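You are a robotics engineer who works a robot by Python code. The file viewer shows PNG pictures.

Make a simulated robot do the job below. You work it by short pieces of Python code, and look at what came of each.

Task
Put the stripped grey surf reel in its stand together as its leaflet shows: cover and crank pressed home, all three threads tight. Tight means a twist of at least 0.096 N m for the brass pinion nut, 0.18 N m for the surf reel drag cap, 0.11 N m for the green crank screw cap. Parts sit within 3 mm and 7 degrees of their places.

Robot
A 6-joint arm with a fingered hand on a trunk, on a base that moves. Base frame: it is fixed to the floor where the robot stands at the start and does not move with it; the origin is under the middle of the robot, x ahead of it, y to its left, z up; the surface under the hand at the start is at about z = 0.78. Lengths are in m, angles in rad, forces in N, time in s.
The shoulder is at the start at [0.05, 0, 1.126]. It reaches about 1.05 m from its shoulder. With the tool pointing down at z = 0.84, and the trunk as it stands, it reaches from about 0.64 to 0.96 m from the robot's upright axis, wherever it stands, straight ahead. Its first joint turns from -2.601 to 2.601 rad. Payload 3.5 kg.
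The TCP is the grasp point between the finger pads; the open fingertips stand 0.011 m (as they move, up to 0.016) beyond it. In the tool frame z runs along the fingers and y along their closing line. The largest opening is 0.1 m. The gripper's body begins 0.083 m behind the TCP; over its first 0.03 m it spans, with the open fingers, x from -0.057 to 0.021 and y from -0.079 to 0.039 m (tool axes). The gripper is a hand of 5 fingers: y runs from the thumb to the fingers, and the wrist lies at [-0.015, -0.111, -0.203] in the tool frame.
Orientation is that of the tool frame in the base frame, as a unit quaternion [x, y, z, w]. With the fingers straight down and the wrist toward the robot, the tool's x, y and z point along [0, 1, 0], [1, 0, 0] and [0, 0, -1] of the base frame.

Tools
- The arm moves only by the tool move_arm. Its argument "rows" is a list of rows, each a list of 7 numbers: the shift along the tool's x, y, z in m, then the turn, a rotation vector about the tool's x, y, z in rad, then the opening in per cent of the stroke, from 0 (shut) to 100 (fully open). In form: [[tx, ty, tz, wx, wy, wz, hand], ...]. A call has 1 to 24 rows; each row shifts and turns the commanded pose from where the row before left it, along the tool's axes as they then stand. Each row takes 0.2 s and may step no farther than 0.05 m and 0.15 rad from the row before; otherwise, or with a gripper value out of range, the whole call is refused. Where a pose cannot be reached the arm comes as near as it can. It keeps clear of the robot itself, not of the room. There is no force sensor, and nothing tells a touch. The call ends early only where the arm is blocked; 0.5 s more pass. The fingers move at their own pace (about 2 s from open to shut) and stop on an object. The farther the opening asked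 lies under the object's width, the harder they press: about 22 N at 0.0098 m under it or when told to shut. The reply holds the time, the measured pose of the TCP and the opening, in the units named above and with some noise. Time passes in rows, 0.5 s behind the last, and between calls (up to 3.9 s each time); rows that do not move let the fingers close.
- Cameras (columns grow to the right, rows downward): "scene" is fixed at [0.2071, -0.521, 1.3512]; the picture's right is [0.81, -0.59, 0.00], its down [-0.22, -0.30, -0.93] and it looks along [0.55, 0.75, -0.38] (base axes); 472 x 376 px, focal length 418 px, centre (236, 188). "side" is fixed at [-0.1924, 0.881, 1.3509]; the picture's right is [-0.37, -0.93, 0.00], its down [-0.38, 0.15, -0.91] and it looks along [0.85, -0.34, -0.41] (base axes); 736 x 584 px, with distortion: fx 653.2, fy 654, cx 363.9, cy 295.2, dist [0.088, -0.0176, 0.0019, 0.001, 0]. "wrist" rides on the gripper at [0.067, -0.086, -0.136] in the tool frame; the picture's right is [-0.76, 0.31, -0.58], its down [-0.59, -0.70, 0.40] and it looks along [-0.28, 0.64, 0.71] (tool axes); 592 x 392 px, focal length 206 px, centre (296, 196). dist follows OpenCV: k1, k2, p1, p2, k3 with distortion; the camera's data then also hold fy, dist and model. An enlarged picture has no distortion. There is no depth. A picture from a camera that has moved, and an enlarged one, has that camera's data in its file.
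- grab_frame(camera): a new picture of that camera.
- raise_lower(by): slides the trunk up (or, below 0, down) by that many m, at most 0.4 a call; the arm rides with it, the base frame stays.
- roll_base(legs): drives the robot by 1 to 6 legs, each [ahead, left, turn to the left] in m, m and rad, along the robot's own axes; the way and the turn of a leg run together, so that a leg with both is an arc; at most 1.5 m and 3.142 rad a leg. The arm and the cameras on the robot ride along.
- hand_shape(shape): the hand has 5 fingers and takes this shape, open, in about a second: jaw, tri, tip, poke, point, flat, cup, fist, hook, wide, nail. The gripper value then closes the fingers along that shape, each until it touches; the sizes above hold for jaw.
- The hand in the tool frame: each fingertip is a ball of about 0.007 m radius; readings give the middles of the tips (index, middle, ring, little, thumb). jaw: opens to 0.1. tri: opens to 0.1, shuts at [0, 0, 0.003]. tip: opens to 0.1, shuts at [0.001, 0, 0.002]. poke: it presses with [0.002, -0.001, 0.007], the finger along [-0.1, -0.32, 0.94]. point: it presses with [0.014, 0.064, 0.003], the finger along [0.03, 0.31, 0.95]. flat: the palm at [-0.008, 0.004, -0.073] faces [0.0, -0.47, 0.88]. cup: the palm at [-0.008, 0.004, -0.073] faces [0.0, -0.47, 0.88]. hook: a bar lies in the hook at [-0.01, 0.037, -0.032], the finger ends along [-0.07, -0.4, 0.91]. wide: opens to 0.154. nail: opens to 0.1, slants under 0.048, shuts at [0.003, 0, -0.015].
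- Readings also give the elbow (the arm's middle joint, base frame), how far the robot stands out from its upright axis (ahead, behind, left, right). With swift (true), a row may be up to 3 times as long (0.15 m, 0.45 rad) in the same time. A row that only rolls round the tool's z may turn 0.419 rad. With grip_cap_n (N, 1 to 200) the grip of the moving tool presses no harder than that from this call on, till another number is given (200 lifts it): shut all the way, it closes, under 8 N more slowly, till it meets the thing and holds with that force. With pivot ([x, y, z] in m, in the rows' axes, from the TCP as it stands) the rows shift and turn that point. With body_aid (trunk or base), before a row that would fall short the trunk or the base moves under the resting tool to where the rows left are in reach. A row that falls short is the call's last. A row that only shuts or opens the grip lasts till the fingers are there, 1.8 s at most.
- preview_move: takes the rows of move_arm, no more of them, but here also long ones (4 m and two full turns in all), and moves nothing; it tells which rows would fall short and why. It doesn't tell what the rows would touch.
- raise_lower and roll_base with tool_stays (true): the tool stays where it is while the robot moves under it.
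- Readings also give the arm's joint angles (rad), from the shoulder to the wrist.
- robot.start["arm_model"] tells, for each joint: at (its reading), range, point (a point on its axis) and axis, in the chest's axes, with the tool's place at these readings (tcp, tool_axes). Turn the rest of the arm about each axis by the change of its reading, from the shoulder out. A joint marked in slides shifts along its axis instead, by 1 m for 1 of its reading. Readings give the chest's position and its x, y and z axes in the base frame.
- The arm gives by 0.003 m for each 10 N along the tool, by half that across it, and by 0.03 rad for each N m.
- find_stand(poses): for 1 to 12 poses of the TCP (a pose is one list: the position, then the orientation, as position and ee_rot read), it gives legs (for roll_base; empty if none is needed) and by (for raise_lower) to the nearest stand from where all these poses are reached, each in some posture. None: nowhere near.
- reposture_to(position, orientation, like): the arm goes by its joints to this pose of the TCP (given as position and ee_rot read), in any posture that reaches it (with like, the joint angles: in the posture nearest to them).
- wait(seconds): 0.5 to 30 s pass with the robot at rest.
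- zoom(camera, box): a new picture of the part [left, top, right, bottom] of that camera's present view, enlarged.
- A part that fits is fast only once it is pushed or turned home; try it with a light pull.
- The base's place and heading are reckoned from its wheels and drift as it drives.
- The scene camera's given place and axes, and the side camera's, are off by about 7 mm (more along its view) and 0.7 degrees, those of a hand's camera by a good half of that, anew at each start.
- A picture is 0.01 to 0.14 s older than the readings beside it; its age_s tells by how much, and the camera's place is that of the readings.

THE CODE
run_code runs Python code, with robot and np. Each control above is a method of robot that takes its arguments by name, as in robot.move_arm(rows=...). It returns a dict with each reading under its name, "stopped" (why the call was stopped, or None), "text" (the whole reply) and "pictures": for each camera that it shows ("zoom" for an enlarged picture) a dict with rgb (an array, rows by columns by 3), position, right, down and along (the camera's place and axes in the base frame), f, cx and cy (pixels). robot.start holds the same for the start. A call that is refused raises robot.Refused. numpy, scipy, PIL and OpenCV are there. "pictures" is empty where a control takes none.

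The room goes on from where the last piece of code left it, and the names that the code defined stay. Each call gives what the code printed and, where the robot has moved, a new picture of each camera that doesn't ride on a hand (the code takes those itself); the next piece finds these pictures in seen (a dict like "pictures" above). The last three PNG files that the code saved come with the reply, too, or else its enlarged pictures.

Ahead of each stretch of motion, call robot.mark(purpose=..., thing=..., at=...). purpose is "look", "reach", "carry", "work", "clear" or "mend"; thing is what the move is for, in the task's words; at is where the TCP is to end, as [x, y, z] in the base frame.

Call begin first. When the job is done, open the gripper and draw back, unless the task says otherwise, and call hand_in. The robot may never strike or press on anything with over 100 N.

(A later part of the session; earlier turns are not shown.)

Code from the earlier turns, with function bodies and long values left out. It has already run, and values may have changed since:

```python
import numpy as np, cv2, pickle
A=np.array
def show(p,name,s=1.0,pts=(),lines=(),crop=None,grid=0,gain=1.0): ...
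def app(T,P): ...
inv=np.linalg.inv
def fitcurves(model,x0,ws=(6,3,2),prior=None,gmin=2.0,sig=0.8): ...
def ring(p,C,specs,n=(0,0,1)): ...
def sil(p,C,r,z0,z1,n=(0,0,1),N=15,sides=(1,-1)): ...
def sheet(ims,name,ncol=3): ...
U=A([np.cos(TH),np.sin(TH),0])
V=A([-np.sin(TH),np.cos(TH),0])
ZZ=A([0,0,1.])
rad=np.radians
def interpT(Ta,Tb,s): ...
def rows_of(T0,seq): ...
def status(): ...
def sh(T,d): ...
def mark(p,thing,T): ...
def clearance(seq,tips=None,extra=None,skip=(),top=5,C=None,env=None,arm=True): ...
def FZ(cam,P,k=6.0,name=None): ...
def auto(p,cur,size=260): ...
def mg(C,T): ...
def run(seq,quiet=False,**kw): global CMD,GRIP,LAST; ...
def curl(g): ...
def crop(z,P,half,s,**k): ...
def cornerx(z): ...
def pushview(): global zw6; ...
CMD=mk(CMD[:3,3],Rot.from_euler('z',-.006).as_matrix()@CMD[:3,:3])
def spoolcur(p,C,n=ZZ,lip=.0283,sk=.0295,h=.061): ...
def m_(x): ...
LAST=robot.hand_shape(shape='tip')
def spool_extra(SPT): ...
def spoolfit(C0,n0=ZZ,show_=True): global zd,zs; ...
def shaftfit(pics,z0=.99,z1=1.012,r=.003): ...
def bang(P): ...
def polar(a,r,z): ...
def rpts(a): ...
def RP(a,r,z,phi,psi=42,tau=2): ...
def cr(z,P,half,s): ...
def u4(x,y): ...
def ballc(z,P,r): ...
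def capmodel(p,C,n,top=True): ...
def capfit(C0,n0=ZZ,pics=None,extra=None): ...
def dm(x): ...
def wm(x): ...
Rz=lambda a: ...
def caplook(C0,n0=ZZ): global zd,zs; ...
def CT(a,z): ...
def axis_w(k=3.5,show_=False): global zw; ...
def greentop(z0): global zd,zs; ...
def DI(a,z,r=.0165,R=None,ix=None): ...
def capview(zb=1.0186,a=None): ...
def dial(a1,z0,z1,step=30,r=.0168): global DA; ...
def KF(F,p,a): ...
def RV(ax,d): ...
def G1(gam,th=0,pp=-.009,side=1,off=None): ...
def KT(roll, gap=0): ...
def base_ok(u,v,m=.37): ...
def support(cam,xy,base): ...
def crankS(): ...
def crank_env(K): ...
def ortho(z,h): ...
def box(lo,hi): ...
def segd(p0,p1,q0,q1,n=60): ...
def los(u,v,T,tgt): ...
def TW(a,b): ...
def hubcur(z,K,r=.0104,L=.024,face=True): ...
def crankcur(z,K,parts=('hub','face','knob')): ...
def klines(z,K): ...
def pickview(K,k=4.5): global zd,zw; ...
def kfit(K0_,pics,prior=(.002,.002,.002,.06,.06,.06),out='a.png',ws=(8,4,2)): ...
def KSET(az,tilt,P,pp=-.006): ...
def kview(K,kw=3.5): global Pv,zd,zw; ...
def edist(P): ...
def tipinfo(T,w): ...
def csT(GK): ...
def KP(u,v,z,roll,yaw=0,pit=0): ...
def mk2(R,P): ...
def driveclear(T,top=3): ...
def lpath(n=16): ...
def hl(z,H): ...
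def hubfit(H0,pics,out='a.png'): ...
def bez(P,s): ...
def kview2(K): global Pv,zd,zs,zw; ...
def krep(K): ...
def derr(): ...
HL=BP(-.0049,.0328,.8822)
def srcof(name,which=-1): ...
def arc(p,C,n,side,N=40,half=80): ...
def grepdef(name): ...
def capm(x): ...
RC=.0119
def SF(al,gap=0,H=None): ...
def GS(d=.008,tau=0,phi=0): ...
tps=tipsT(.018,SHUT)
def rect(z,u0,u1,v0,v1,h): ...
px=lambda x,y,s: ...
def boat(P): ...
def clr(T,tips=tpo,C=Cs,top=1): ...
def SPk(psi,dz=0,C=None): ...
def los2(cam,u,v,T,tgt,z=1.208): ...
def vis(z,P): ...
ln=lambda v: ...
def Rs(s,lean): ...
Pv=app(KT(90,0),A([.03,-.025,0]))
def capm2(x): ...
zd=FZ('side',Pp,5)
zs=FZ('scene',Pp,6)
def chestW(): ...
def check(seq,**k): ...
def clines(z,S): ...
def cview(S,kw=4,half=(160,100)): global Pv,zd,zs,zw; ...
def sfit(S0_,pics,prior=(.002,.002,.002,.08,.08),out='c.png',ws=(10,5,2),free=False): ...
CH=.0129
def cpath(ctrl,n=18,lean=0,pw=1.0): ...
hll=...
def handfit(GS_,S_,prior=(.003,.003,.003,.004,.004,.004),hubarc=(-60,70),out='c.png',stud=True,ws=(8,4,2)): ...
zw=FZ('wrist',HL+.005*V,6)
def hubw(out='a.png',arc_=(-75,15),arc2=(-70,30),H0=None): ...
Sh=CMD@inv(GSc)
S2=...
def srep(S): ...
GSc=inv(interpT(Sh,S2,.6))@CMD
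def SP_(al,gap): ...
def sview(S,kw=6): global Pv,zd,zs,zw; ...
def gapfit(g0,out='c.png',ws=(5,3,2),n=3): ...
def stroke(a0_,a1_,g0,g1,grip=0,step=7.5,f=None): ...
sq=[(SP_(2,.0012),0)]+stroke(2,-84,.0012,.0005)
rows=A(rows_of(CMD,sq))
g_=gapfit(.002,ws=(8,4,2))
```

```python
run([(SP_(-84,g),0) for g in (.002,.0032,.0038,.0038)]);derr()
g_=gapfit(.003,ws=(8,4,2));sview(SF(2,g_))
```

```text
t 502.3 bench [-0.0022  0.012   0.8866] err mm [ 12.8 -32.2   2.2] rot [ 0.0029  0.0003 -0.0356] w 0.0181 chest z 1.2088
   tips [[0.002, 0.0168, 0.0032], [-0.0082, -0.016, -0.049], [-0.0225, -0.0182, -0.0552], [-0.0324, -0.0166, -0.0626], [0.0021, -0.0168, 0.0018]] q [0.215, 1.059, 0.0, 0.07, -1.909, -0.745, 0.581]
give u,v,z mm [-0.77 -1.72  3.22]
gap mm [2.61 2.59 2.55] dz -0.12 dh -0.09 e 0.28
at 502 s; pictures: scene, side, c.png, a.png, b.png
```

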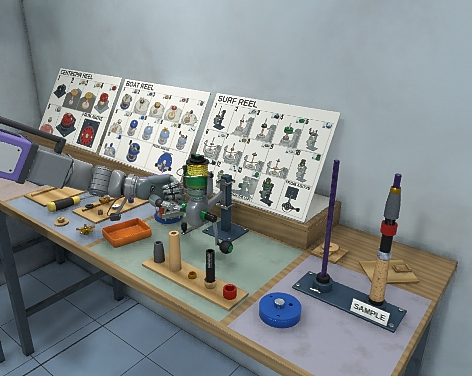

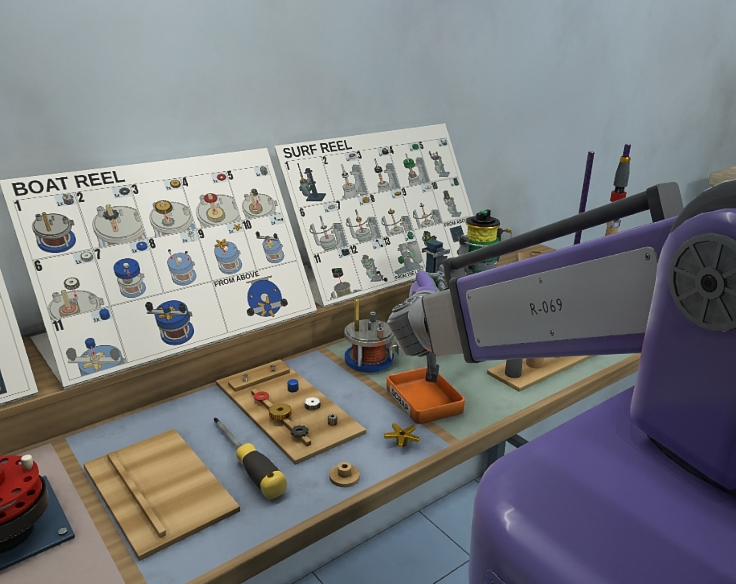

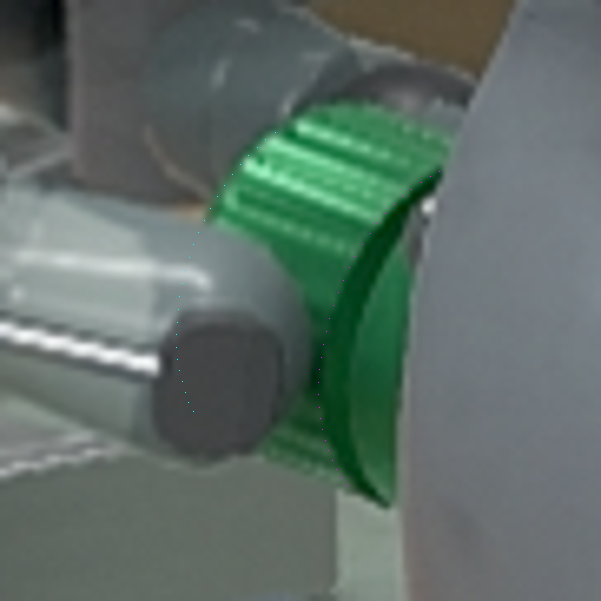

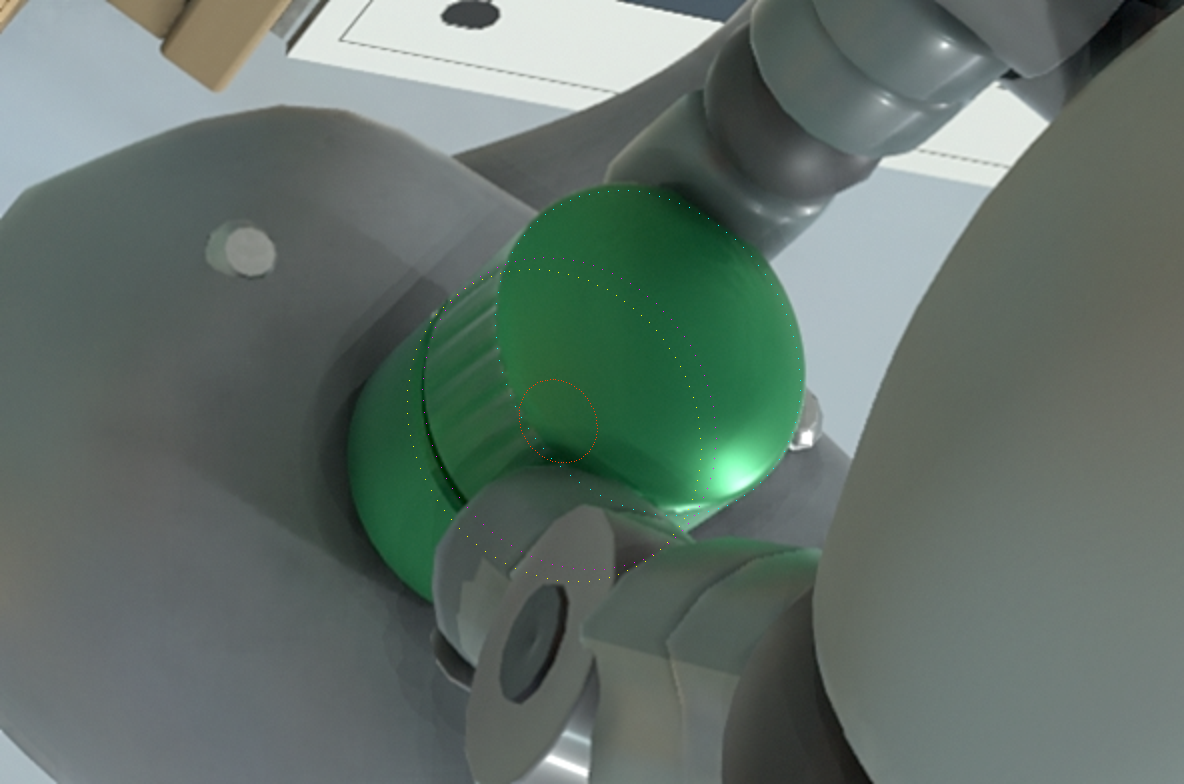

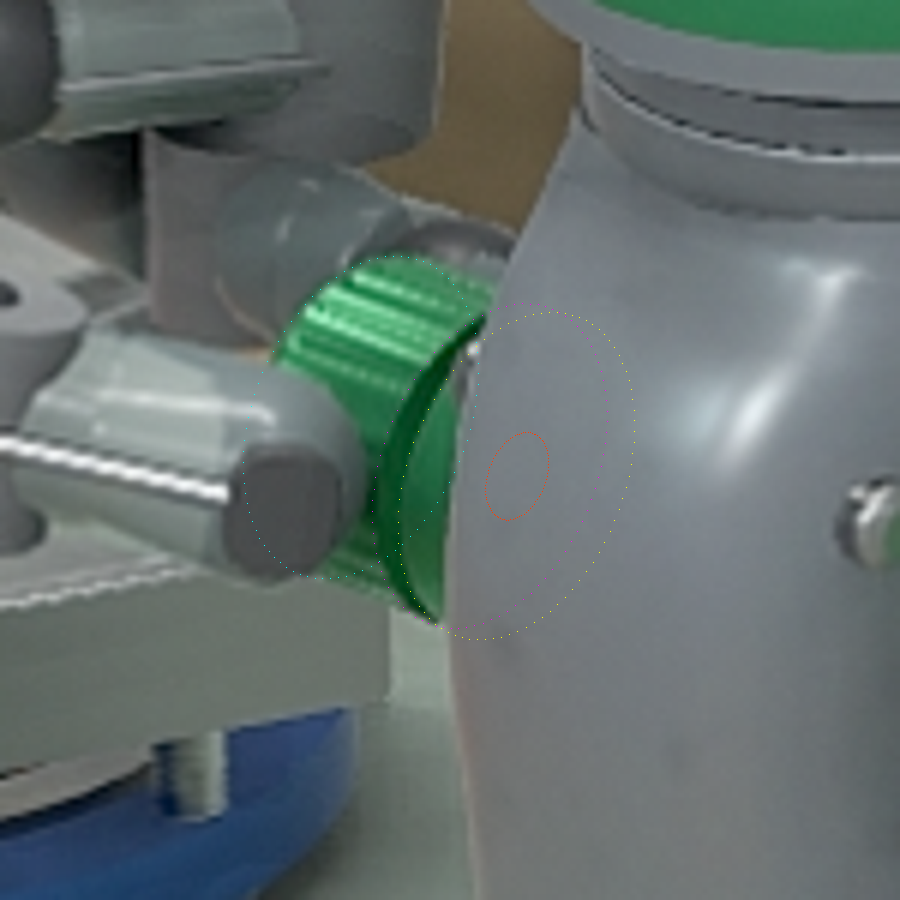

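```python
def roll_seq(al,gap,narc,g,tips,rho=.0165,first=0,start_centre=True):
    """the thumb and the index roll the cap by turns; first=0: thumb first"""
    P0=[app(GSc,A(tips[4]))[:2],app(GSc,A(tips[0]))[:2]];o=[]
    pose=lambda d:(SF(al,gap)@sh(GSc,A([d[0],d[1],0])),g)
    for k in range(narc):
        f=(first+k)%2;sg=1 if f==0 else -1
        pts=[(-70,.0045),(-52,.0006),(-32,0),(-11,0),(11,0),(32,0),(52,.0006),(70,.0045)]
        if k==0 and start_centre: pts=[(-15,.0065),(-32,.004),(-18,0),(5,0),(29,0),(52,.0006),(70,.0045)]
        D_=[sg*(rho+e)*A([np.sin(rad(t)),-np.cos(rad(t))])-P0[f] for t,e in pts]
        if k>0: o.append(pose((last+D_[0])/2))
        o+=[pose(d) for d in D_];last=D_[-1]
    return o
tg_=[[0,.0232,.004]]+curl(33)[1:4]+[[0,-.0245,.0025]]
for al in (-30,-40,-50,-60):
    sq=roll_seq(al,.001,3,33,tg_);print(al,clearance(sq,tips=tg_,C=chestW(),top=7,skip=('hubs',)),round(min(mg(chestW(),T) for T,g in sq),2))
```

```text
-30 [('thumb', 'rotor', 2.3, 15), ('index', 'body', 7.0, 11), ('thumb', 'body', 7.6, 18), ('thumb', 'shaft', 8.5, 15), ('palm', 'boat', 15.9, 17), ('middle', 'boatcrank', 17.3, 6), ('index', 'boatcrank', 18.6, 6)] 0.5
-40 [('index', 'body', 7.1, 11), ('thumb', 'rotor', 7.1, 15), ('thumb', 'body', 7.6, 18), ('thumb', 'shaft', 10.9, 15), ('index', 'boatcrank', 15.0, 6), ('palm', 'boat', 19.4, 17), ('middle', 'boatcrank', 20.5, 6)] 0.43
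-50 [('index', 'body', 7.0, 10), ('thumb', 'body', 7.6, 17), ('thumb', 'rotor', 14.2, 15), ('thumb', 'shaft', 14.6, 15), ('index', 'boatcrank', 15.7, 6), ('palm', 'boat', 20.2, 6), ('index', 'post', 22.2, 16)] 0.37
-60 [('index', 'body', 7.1, 10), ('thumb', 'body', 7.6, 17), ('thumb', 'shaft', 18.4, 16), ('palm', 'boat', 18.5, 6), ('thumb', 'rotor', 19.4, 16), ('index', 'boatcrank', 19.8, 6), ('index', 'post', 21.9, 16)] 0.34
at 502 s; pictures: none, as the robot has not moved
```

```python
ALR=-58
sq=[(SP_(-84,.0018),0),(SP_(-84,.0018),33)]+stroke(-84,ALR,.0018,.0012,grip=33)
run(sq)
g_=gapfit(.002,ws=(6,4,2));sview(SF(2,g_))
```

```text
t 505.1 bench [-0.0026  0.0109  0.8862] err mm [ 10.9 -31.2   1.7] rot [-0.0014 -0.0008 -0.0324] w 0.0298 chest z 1.2088
   tips [[-0.0003, 0.0232, 0.0042], [-0.0091, -0.0124, -0.0319], [-0.0244, -0.0158, -0.0412], [-0.0324, -0.017, -0.0485], [-0.0005, -0.0238, 0.0021]] q [0.202, 1.15, 0.0, 0.08, -1.401, -0.757, -0.215]
gap mm [2.26 2.25 2.15] dz 0.04 dh 0.14 e 0.16
at 505 s; pictures: scene, side, c.png, a.png, b.png
```

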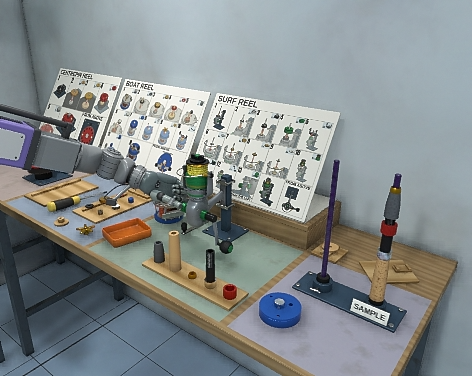

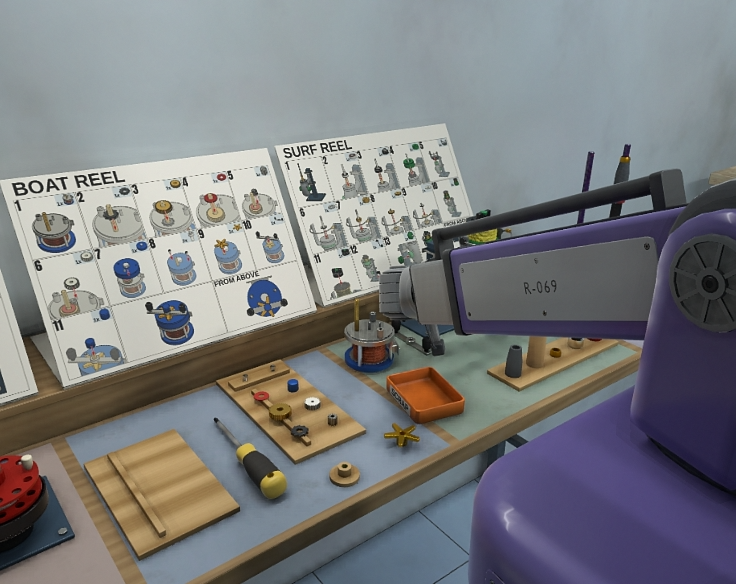

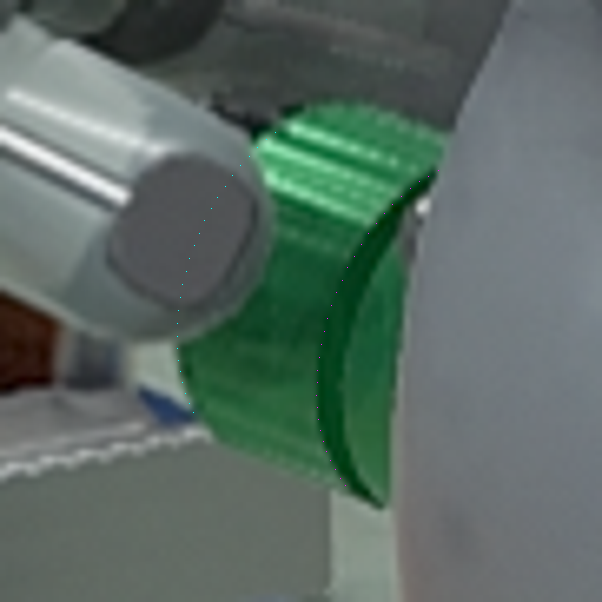

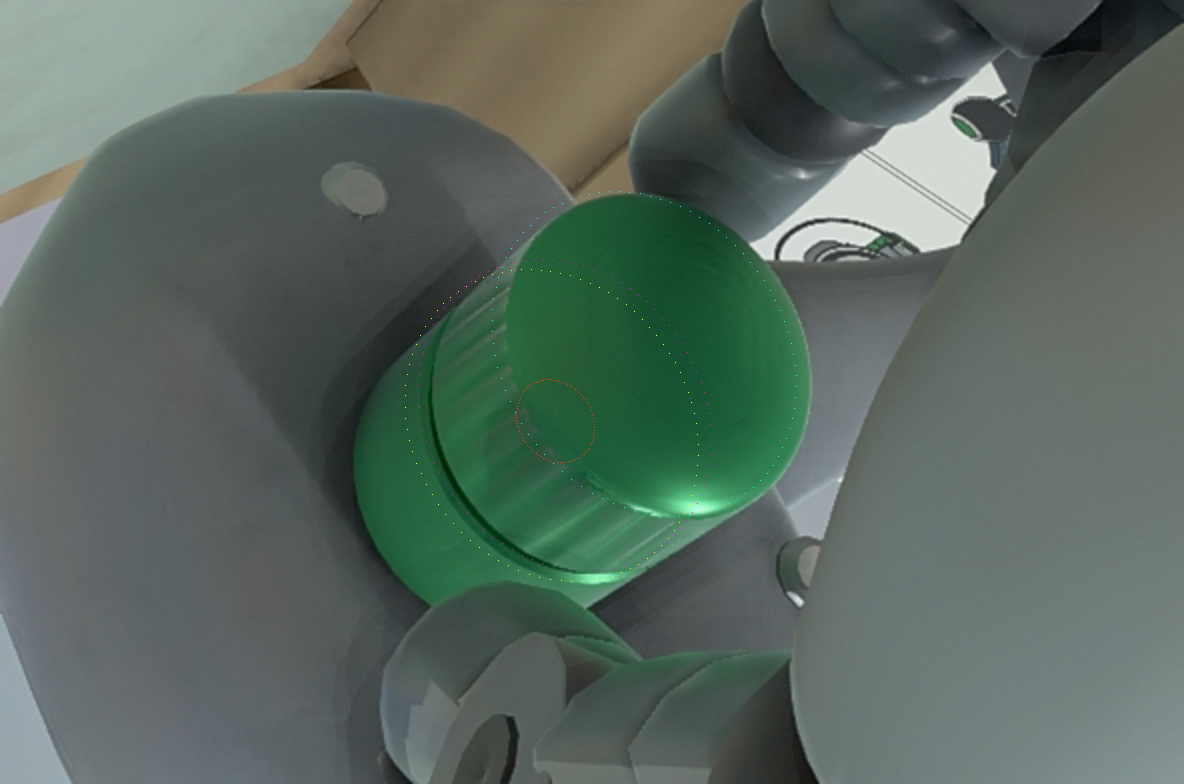

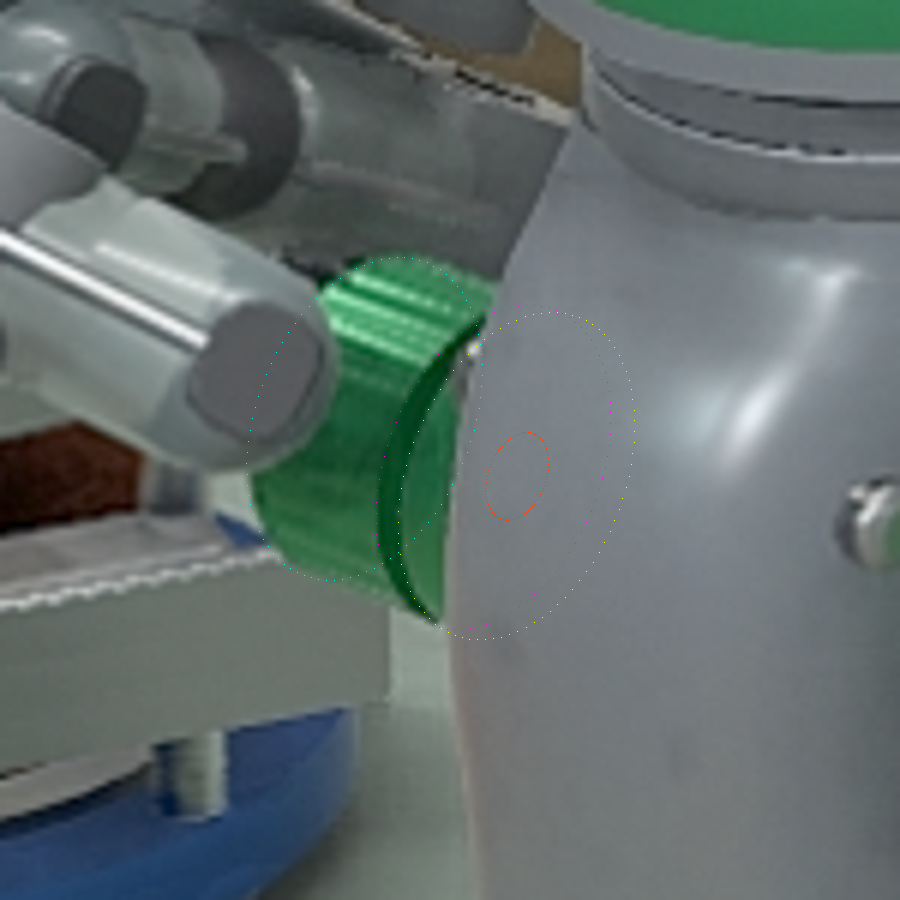

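```python
def capw(gap,out='a.png',apply=True,pz=.0006):
    """hand offset from the wrist view of the mounted cap and the hub"""
    z=FZ('wrist',HL+.006*V,6);Rr=SF(ALR)[:3,:3]
    def m(x):
        H=HL-Rr@x[:3]
        return ring(z,H+(gap+x[3])*V,[(RC-.0001,CH,[(110,250)]),(RC-.0001,0,[(-70,60)])],V)+ring(z,H,[(.0119,-.013,[(-75,10)])],V)+sil(z,H+(gap+x[3])*V,RC-.0001,.002,.011,V)
    x,e=fitcurves(m,np.zeros(4),ws=(10,5,2),prior=[.003,.003,pz,.0005]);print('hand offset in cap frame, gap change',(x*1000).round(2),round(e,2))
    if out: auto(z,m(x),800).save(out)
    return Rr@x[:3],gap+x[3]
d_,gw=capw(.0020)
tb=app(sh(CMD,d_),A(LAST['fingertips'][4]));tb0=app(CMD,A(LAST['fingertips'][4]))
crop(zs,Pv,75,6,lines=[ballc(zs,tb0,.0075),ballc(zs,tb,.0075)]).save('b.png')
```

```text
hand offset in cap frame, gap change [ 0.54  0.54  2.14 -0.42] 0.28
at 505 s; pictures: a.png, b.png
```

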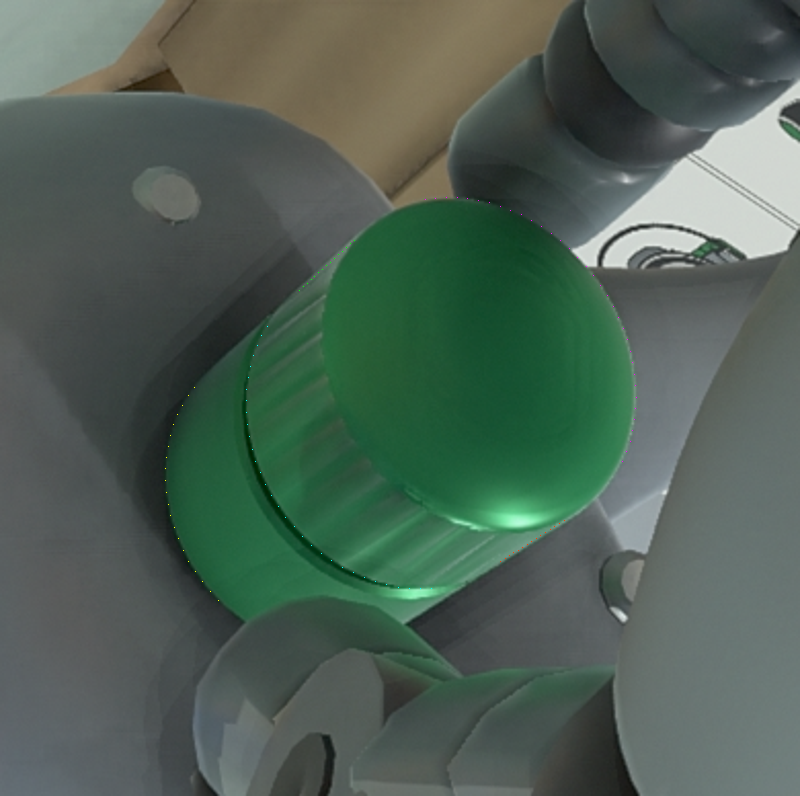

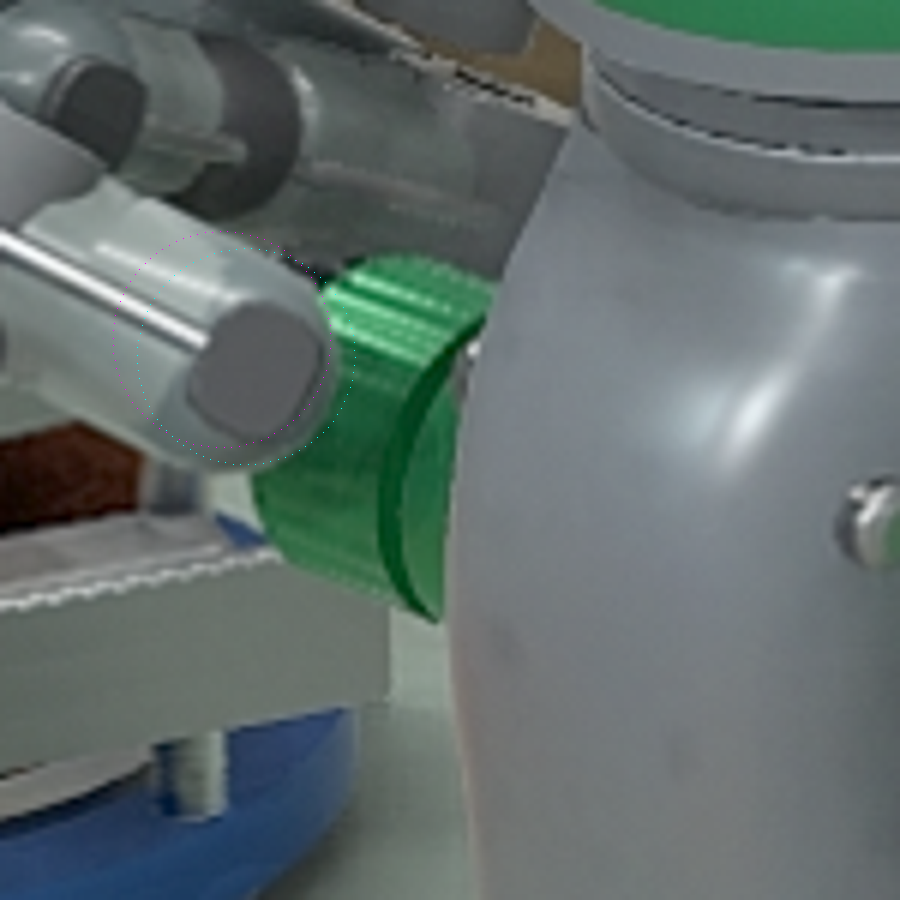

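```python
CMD=sh(CMD,SF(ALR)[:3,:3]@A([.0008,.0003,.0012]))
tg_=LAST['fingertips']
RS=roll_seq(ALR,.001,8,33,tg_)
print(len(RS));rows=A(rows_of(CMD,RS[:16]));print(np.round(rows[:,:3]*1000,1).T)
run(RS[:16])
def gapw(g0,out='a.png'):
    z=FZ('wrist',HL+.006*V,6)
    def m(x):
        H=HL+x[0]*U+x[1]*ZZ
        return ring(z,H+(g0+x[2])*V,[(RC-.0001,0,[(-70,20)])],V)+ring(z,H,[(.0119,-.013,[(-75,0)])],V)
    x,e=fitcurves(m,np.zeros(3),ws=(14,6,2),prior=[.003,.003,.002]);print('wrist gap',round((g0+x[2])*1000,2),(x[:2]*1000).round(2),round(e,2))
    if out: auto(z,m(x),800).save(out)
g_=gapfit(.0016,ws=(6,4,2));sview(SF(2,g_))
```

```text
70
[[ -4.3  -4.9   5.7   6.5   6.5   5.4   6.2  -0.2  -0.2  -6.2  -4.7  -5.6  -6.2  -5.6  -4.7  -6.2]
 [  2.2   4.8   1.7  -0.7   2.    3.9   3.3 -16.3 -16.3   3.3   3.5   2.2  -0.   -2.2  -3.5  -3.3]
 [ -1.5  -0.6   0.7   0.8   0.8   0.7   0.8  -0.1  -0.1  -0.7  -0.6  -0.7  -0.8  -0.7  -0.6  -0.8]]
t 508.8 bench [-0.0025  0.0113  0.9098] err mm [ 14.1 -29.6   2.2] rot [ 0.0012 -0.0062 -0.0331] w 0.0311 chest z 1.2088
   tips [[0.0, 0.0243, 0.0037], [-0.0091, -0.0124, -0.0319], [-0.0244, -0.0158, -0.0412], [-0.0324, -0.017, -0.0485], [0.0, -0.0252, 0.0026]] q [0.202, 1.189, 0.0, 0.068, -1.361, -0.764, -0.267]
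gap mm [2.35 2.35 2.34] dz 0.04 dh -0.1 e 0.23
at 509 s; pictures: scene, side, c.png, a.png, b.png
```

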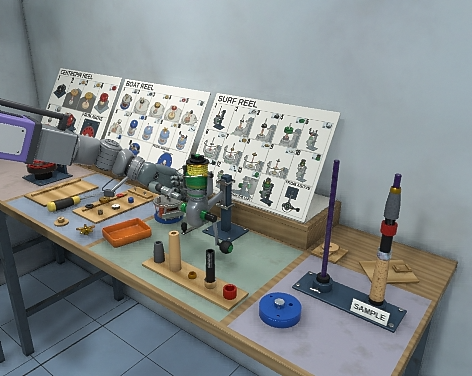

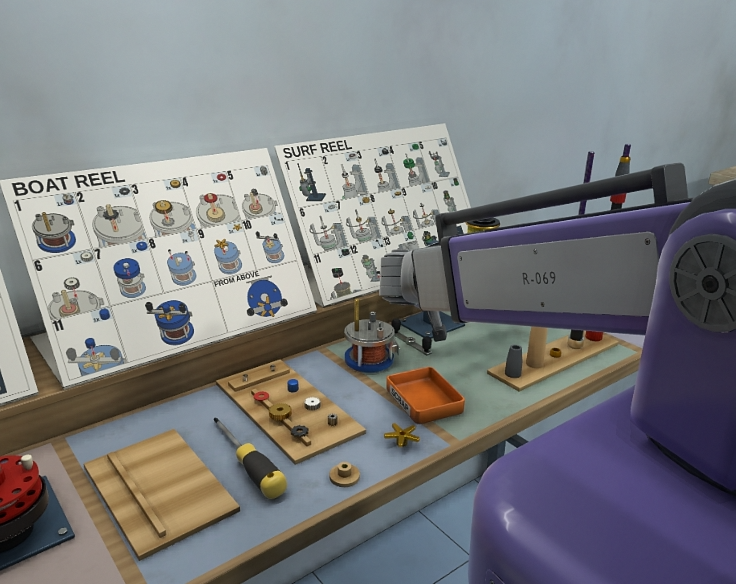

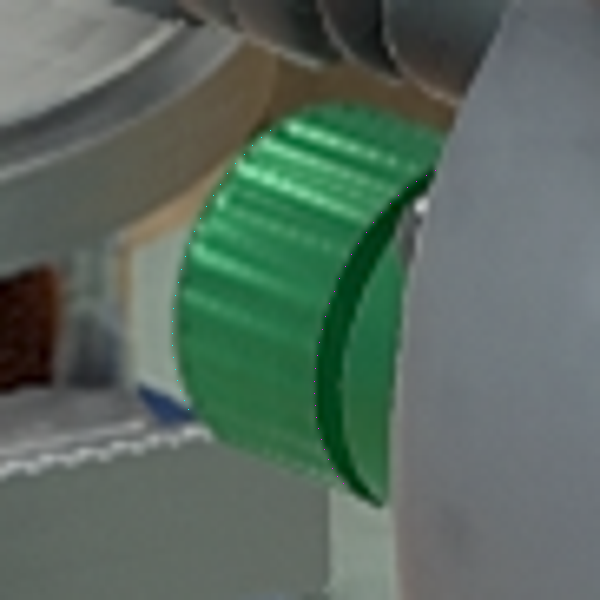

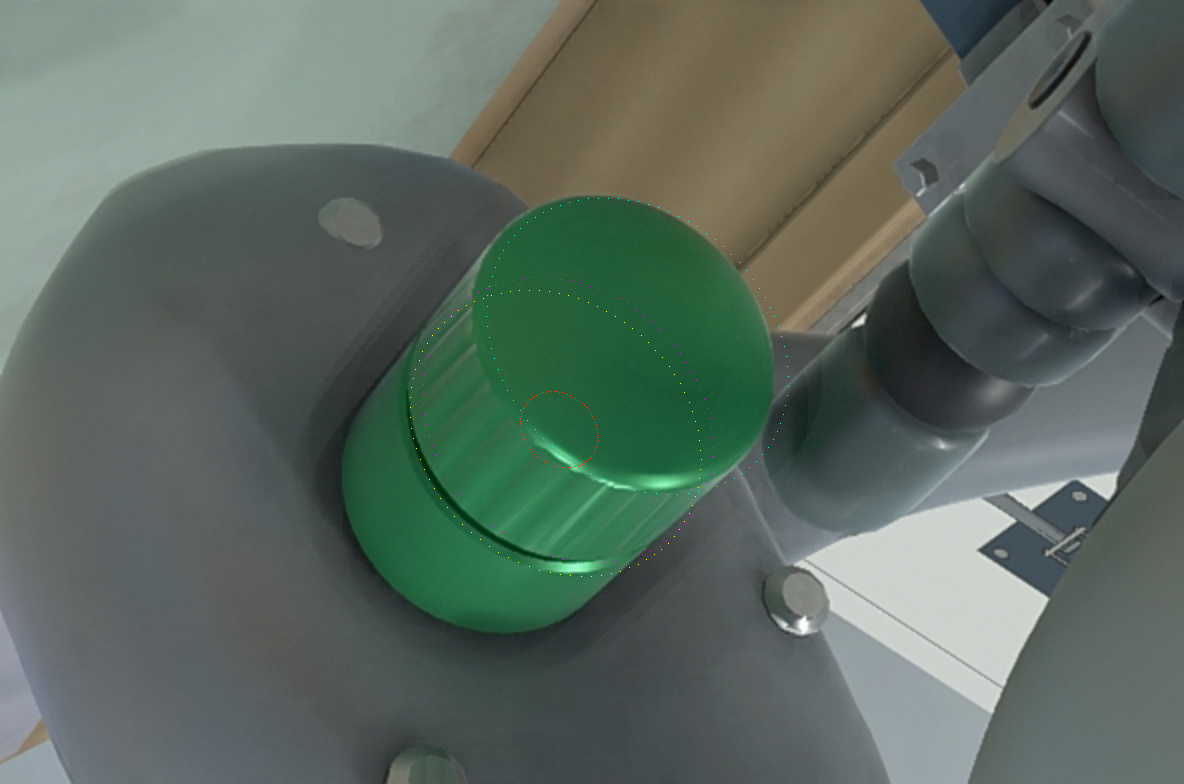

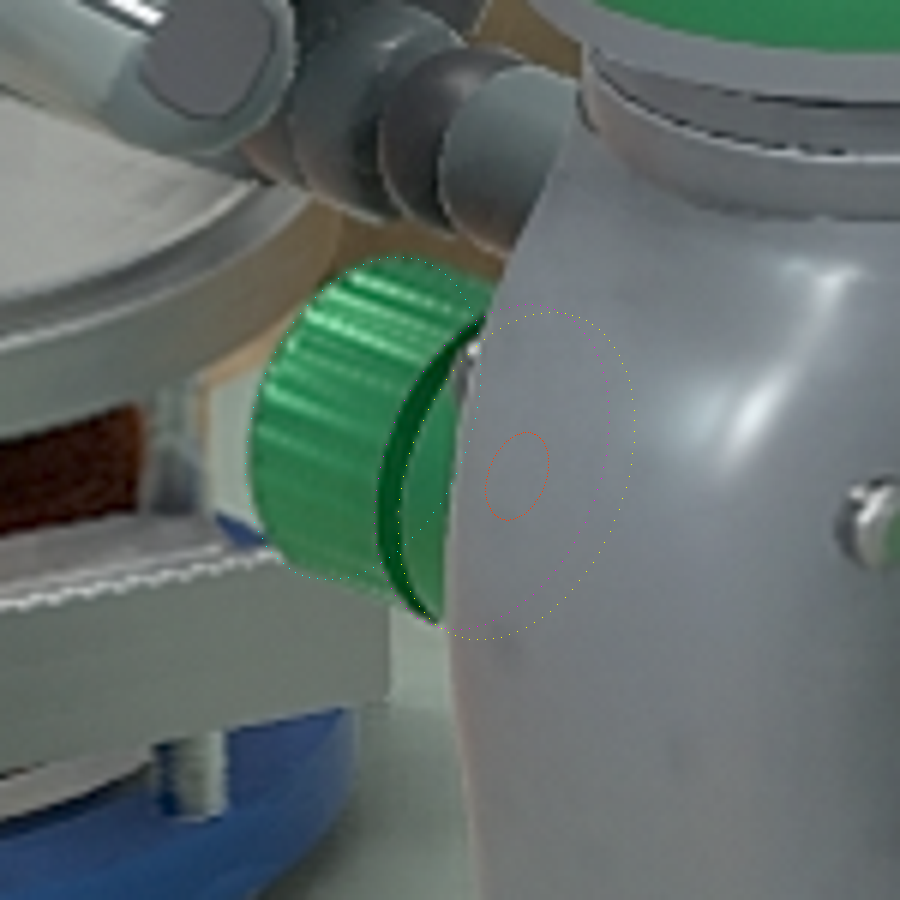

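```python
def roll_seq(al,gap,narc,g,tips,rho=.0135,first=0,rout=.021):
    P0=[app(GSc,A(tips[4]))[:2],app(GSc,A(tips[0]))[:2]];o=[]
    pose=lambda d:(SF(al,gap)@sh(GSc,A([d[0],d[1],0])),g)
    last=(inv(SF(al,gap))@CMD)[:2,3]-GSc[:2,3]
    for k in range(narc):
        f=(first+k)%2;sg=1 if f==0 else -1;E_=rout-rho
        pts=[(-70,E_),(-56,.3*E_),(-35,0),(-12,0),(12,0),(35,0),(56,.3*E_),(70,E_)]
        D_=[sg*(rho+e)*A([np.sin(rad(t)),-np.cos(rad(t))])-P0[f] for t,e in pts]
        if np.linalg.norm(last-D_[0])>.012: o.append(pose((last+D_[0])/2))
        o+=[pose(d) for d in D_];last=D_[-1]
    return o
zs_prev=FZ('scene',HL+.006*V,6)
tg_=LAST['fingertips'];RS=roll_seq(ALR,.001,2,33,tg_)
check(RS,tips=tg_,top=5,skip=('hubs',))
run(RS)
g_=gapfit(.0016,ws=(7,4,2));zs=FZ('scene',HL+.006*V,6)
sheet([crop(z,HL+.008*V,45,7) for z in (zs_prev,zs)],'b.png',2);gapw(.0012)
```

```text
18 rows; margin 0.34 dq max [0.01 0.01 0.   0.02 0.01 0.01 0.02] end q [ 0.2   1.19  0.    0.07 -1.36 -0.76 -0.26]
  clear [('index', 'body', 7.2, 12), ('thumb', 'body', 7.4, 1), ('thumb', 'shaft', 17.9, 0), ('index', 'boatcrank', 18.2, 8), ('palm', 'boat', 18.7, 8)]
t 512.9 bench [-0.0055  0.0119  0.9099] err mm [ 11.9 -29.7   1.5] rot [ 0.0034 -0.0027 -0.0347] w 0.0303 chest z 1.2088
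   tips [[0.0007, 0.0206, 0.0043], [-0.0091, -0.0124, -0.0319], [-0.0244, -0.0158, -0.0412], [-0.0324, -0.017, -0.0485], [0.0008, -0.0242, 0.0026]] q [0.202, 1.19, 0.0, 0.066, -1.356, -0.763, -0.272]
gap mm [1.93 1.94 1.92] dz 0.13 dh -0.06 e 0.19
wrist gap 1.25 [-0.36 -0.44] 0.06
at 513 s; pictures: scene, side, c.png, b.png, a.png
```

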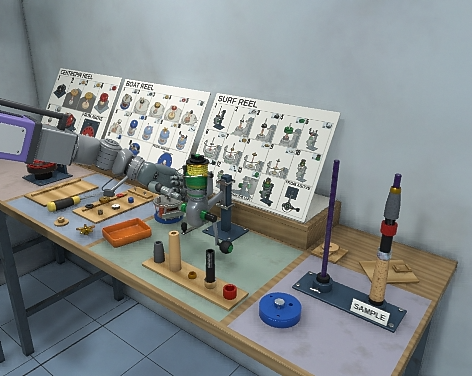

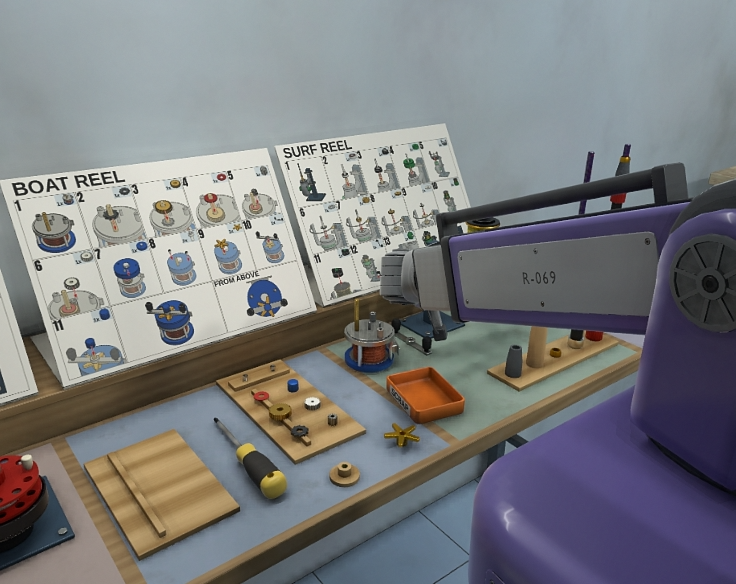

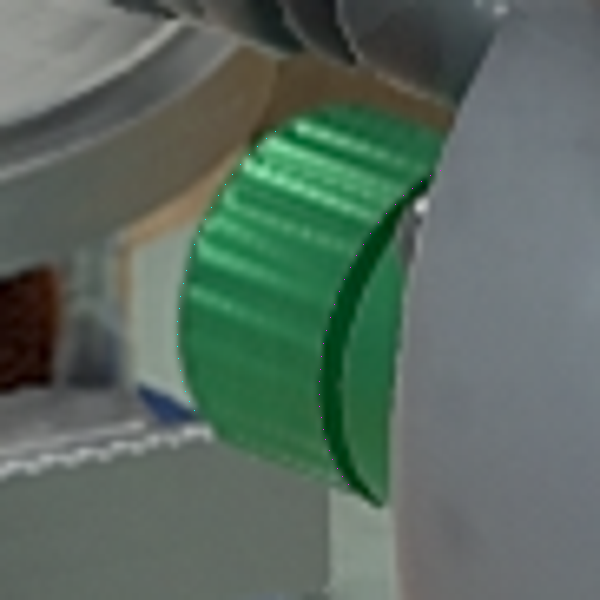

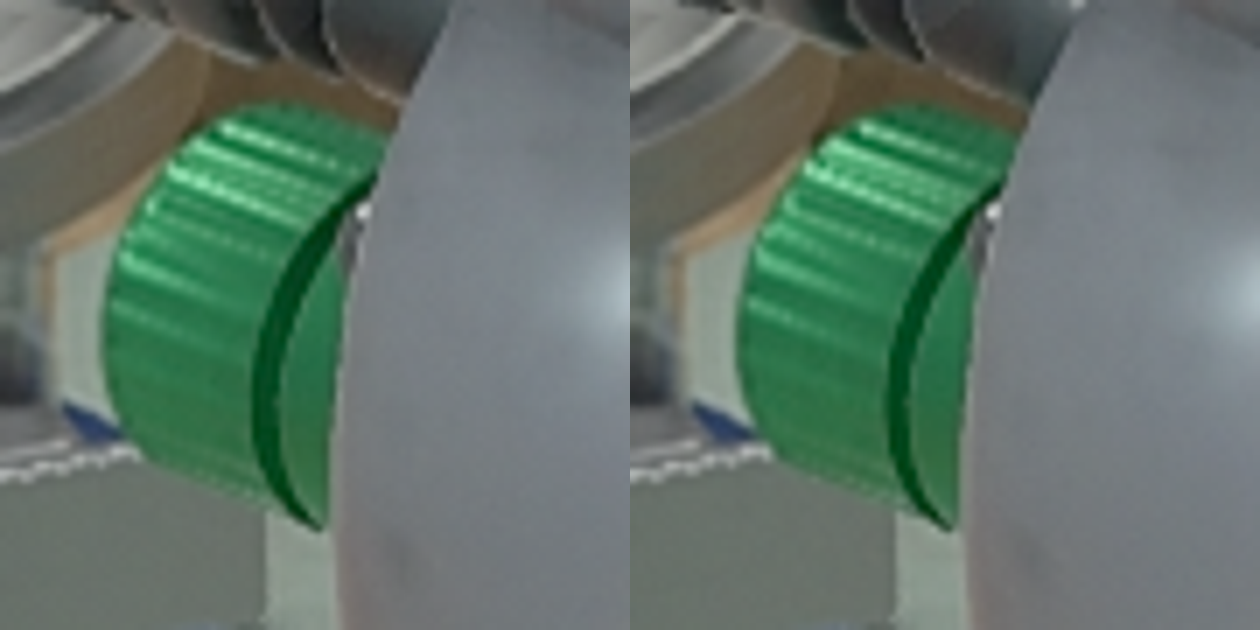

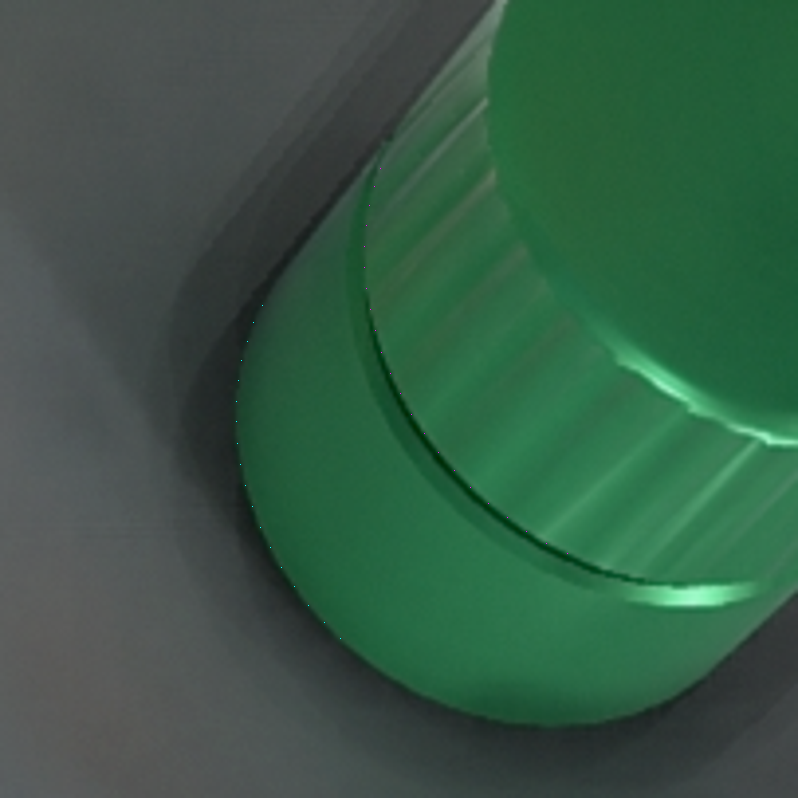

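```python
tg_=[[0,.0238,.004]]+LAST['fingertips'][1:4]+[[0,-.0248,.0025]]
GAPS=[2.35,1.93]
for k in range(2):
    zs_prev=zs
    run(roll_seq(ALR,.001,2,33,tg_,rho=.013))
    g_=gapfit(g_-.0004,ws=(5,3,2));GAPS.append(round(g_*1000,2));zs=FZ('scene',HL+.006*V,6)
print(GAPS)
sheet([crop(z,HL+.008*V,45,7) for z in (zs_prev,zs)],'b.png',2);gapw(.0005)
```

```text
t 517.0 bench [-0.0053  0.0109  0.9092] err mm [ 11.8 -30.7   1. ] rot [ 0.0034 -0.0027 -0.0347] w 0.035 chest z 1.2088
   tips [[-0.0002, 0.0203, 0.0028], [-0.0091, -0.0124, -0.0319], [-0.0244, -0.0158, -0.0412], [-0.0324, -0.017, -0.0485], [-0.0003, -0.0247, 0.0026]] q [0.202, 1.189, 0.0, 0.068, -1.356, -0.763, -0.272]
gap mm [1.59 1.58 1.57] dz 0.12 dh -0.05 e 0.21
t 521.3 bench [-0.0051  0.0107  0.9091] err mm [ 12.1 -30.8   0.9] rot [ 0.0034 -0.0027 -0.0347] w 0.0278 chest z 1.2088
   tips [[0.0001, 0.0225, 0.0039], [-0.0091, -0.0124, -0.0319], [-0.0244, -0.0158, -0.0412], [-0.0324, -0.017, -0.0485], [-0.0007, -0.0245, 0.0036]] q [0.202, 1.189, 0.0, 0.068, -1.356, -0.763, -0.272]
gap mm [1.27 1.28 1.28] dz 0.19 dh -0.1 e 0.25
[2.35, 1.93, np.float64(1.58), np.float64(1.28)]
wrist gap 0.64 [ 0.21 -0.35] 0.04
at 521 s; pictures: scene, side, c.png, b.png, a.png
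```

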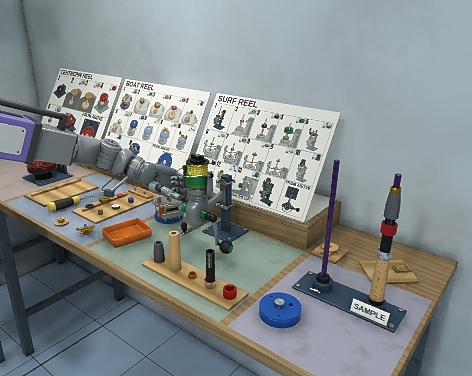

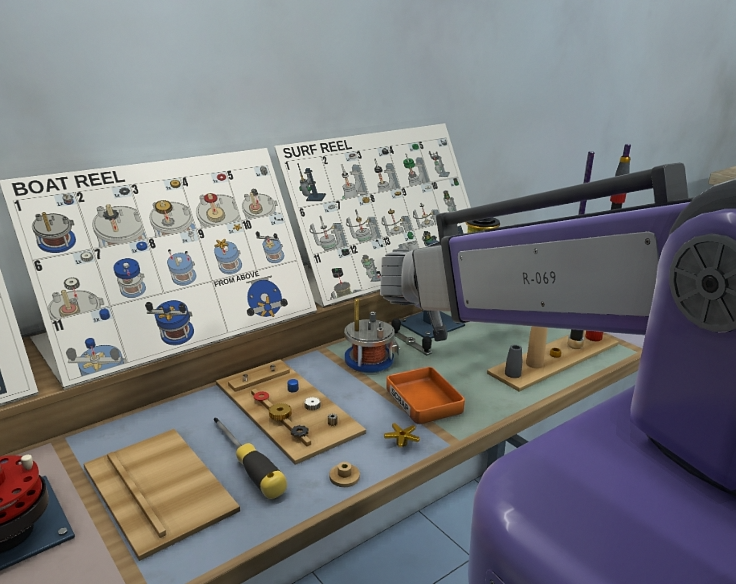

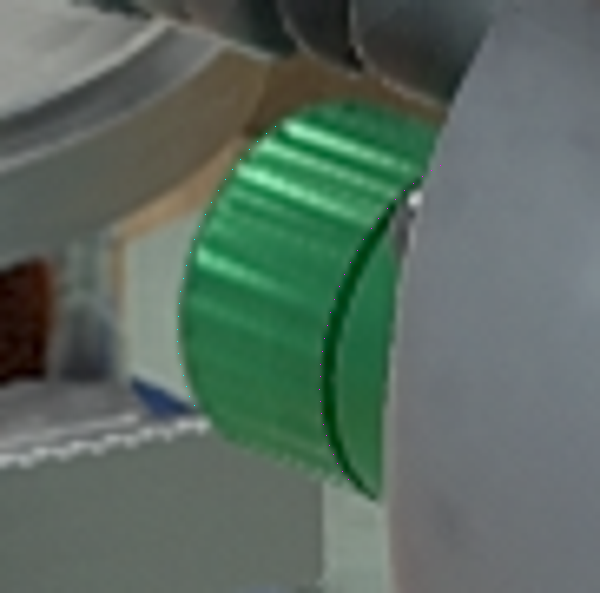

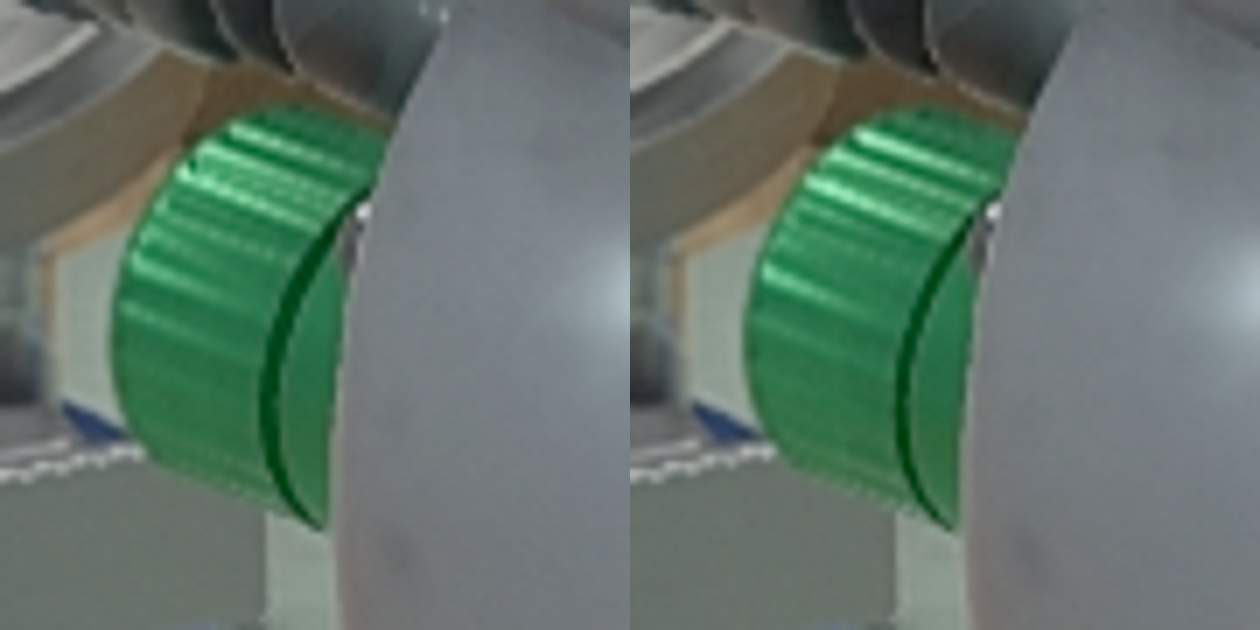

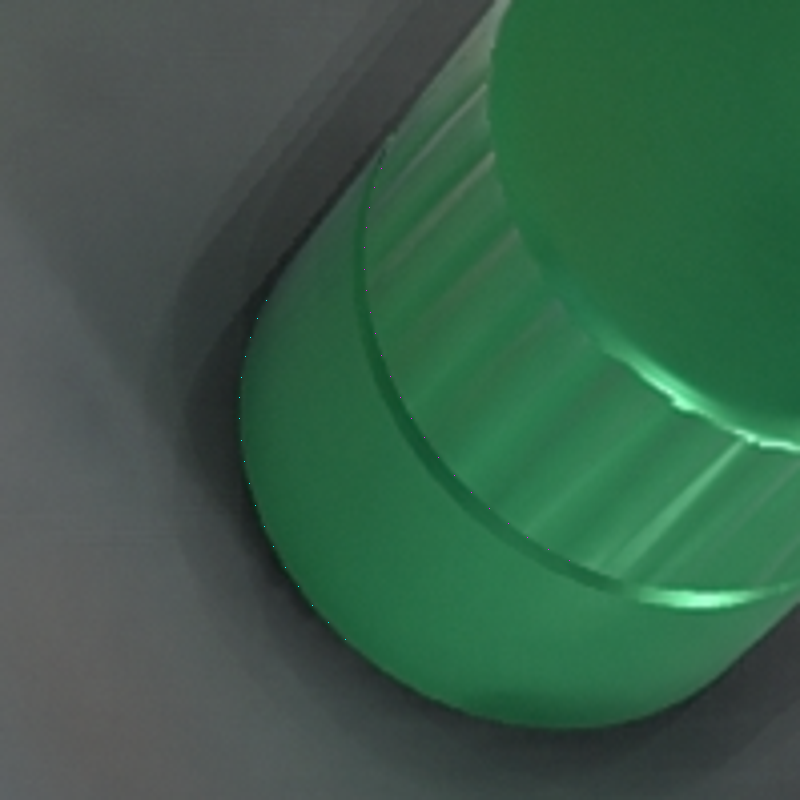

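```python
for k in range(3):
    zs_prev=zs;gp=g_
    run(roll_seq(ALR,.0005,2,33,tg_,rho=.013),quiet=True)
    g_=gapfit(g_-.0003,ws=(4,3,2));GAPS.append(round(float(g_)*1000,2));zs=FZ('scene',HL+.006*V,6)
    if gp-g_<.0002 or g_<.0007: break
print(GAPS);status()
sheet([crop(z,HL+.008*V,45,7) for z in (zs_prev,zs)],'b.png',2);gapw(.0001)
```

```text
gap mm [1.01 1.06 1.01] dz 0.08 dh 0.03 e 0.19
gap mm [0.74 0.75 0.74] dz 0.09 dh 0.05 e 0.26
gap mm [0.78 0.77 0.76] dz 0.13 dh 0.04 e 0.28
[2.35, 1.93, np.float64(1.58), np.float64(1.28), 1.03, 0.74, 0.77]
t 533.8 bench [-0.0049  0.0127  0.9099] err mm [ 11.6 -28.4   1.7] rot [ 0.0034 -0.0027 -0.0347] w 0.033 chest z 1.2088
   tips [[-0.0005, 0.0214, 0.0042], [-0.0091, -0.0124, -0.0319], [-0.0244, -0.0158, -0.0412], [-0.0324, -0.017, -0.0485], [-0.0003, -0.0256, 0.0026]] q [0.202, 1.19, 0.0, 0.068, -1.356, -0.763, -0.272]
wrist gap 0.02 [-0.48 -0.3 ] 0.1
at 534 s; pictures: scene, side, c.png, b.png, a.png
```

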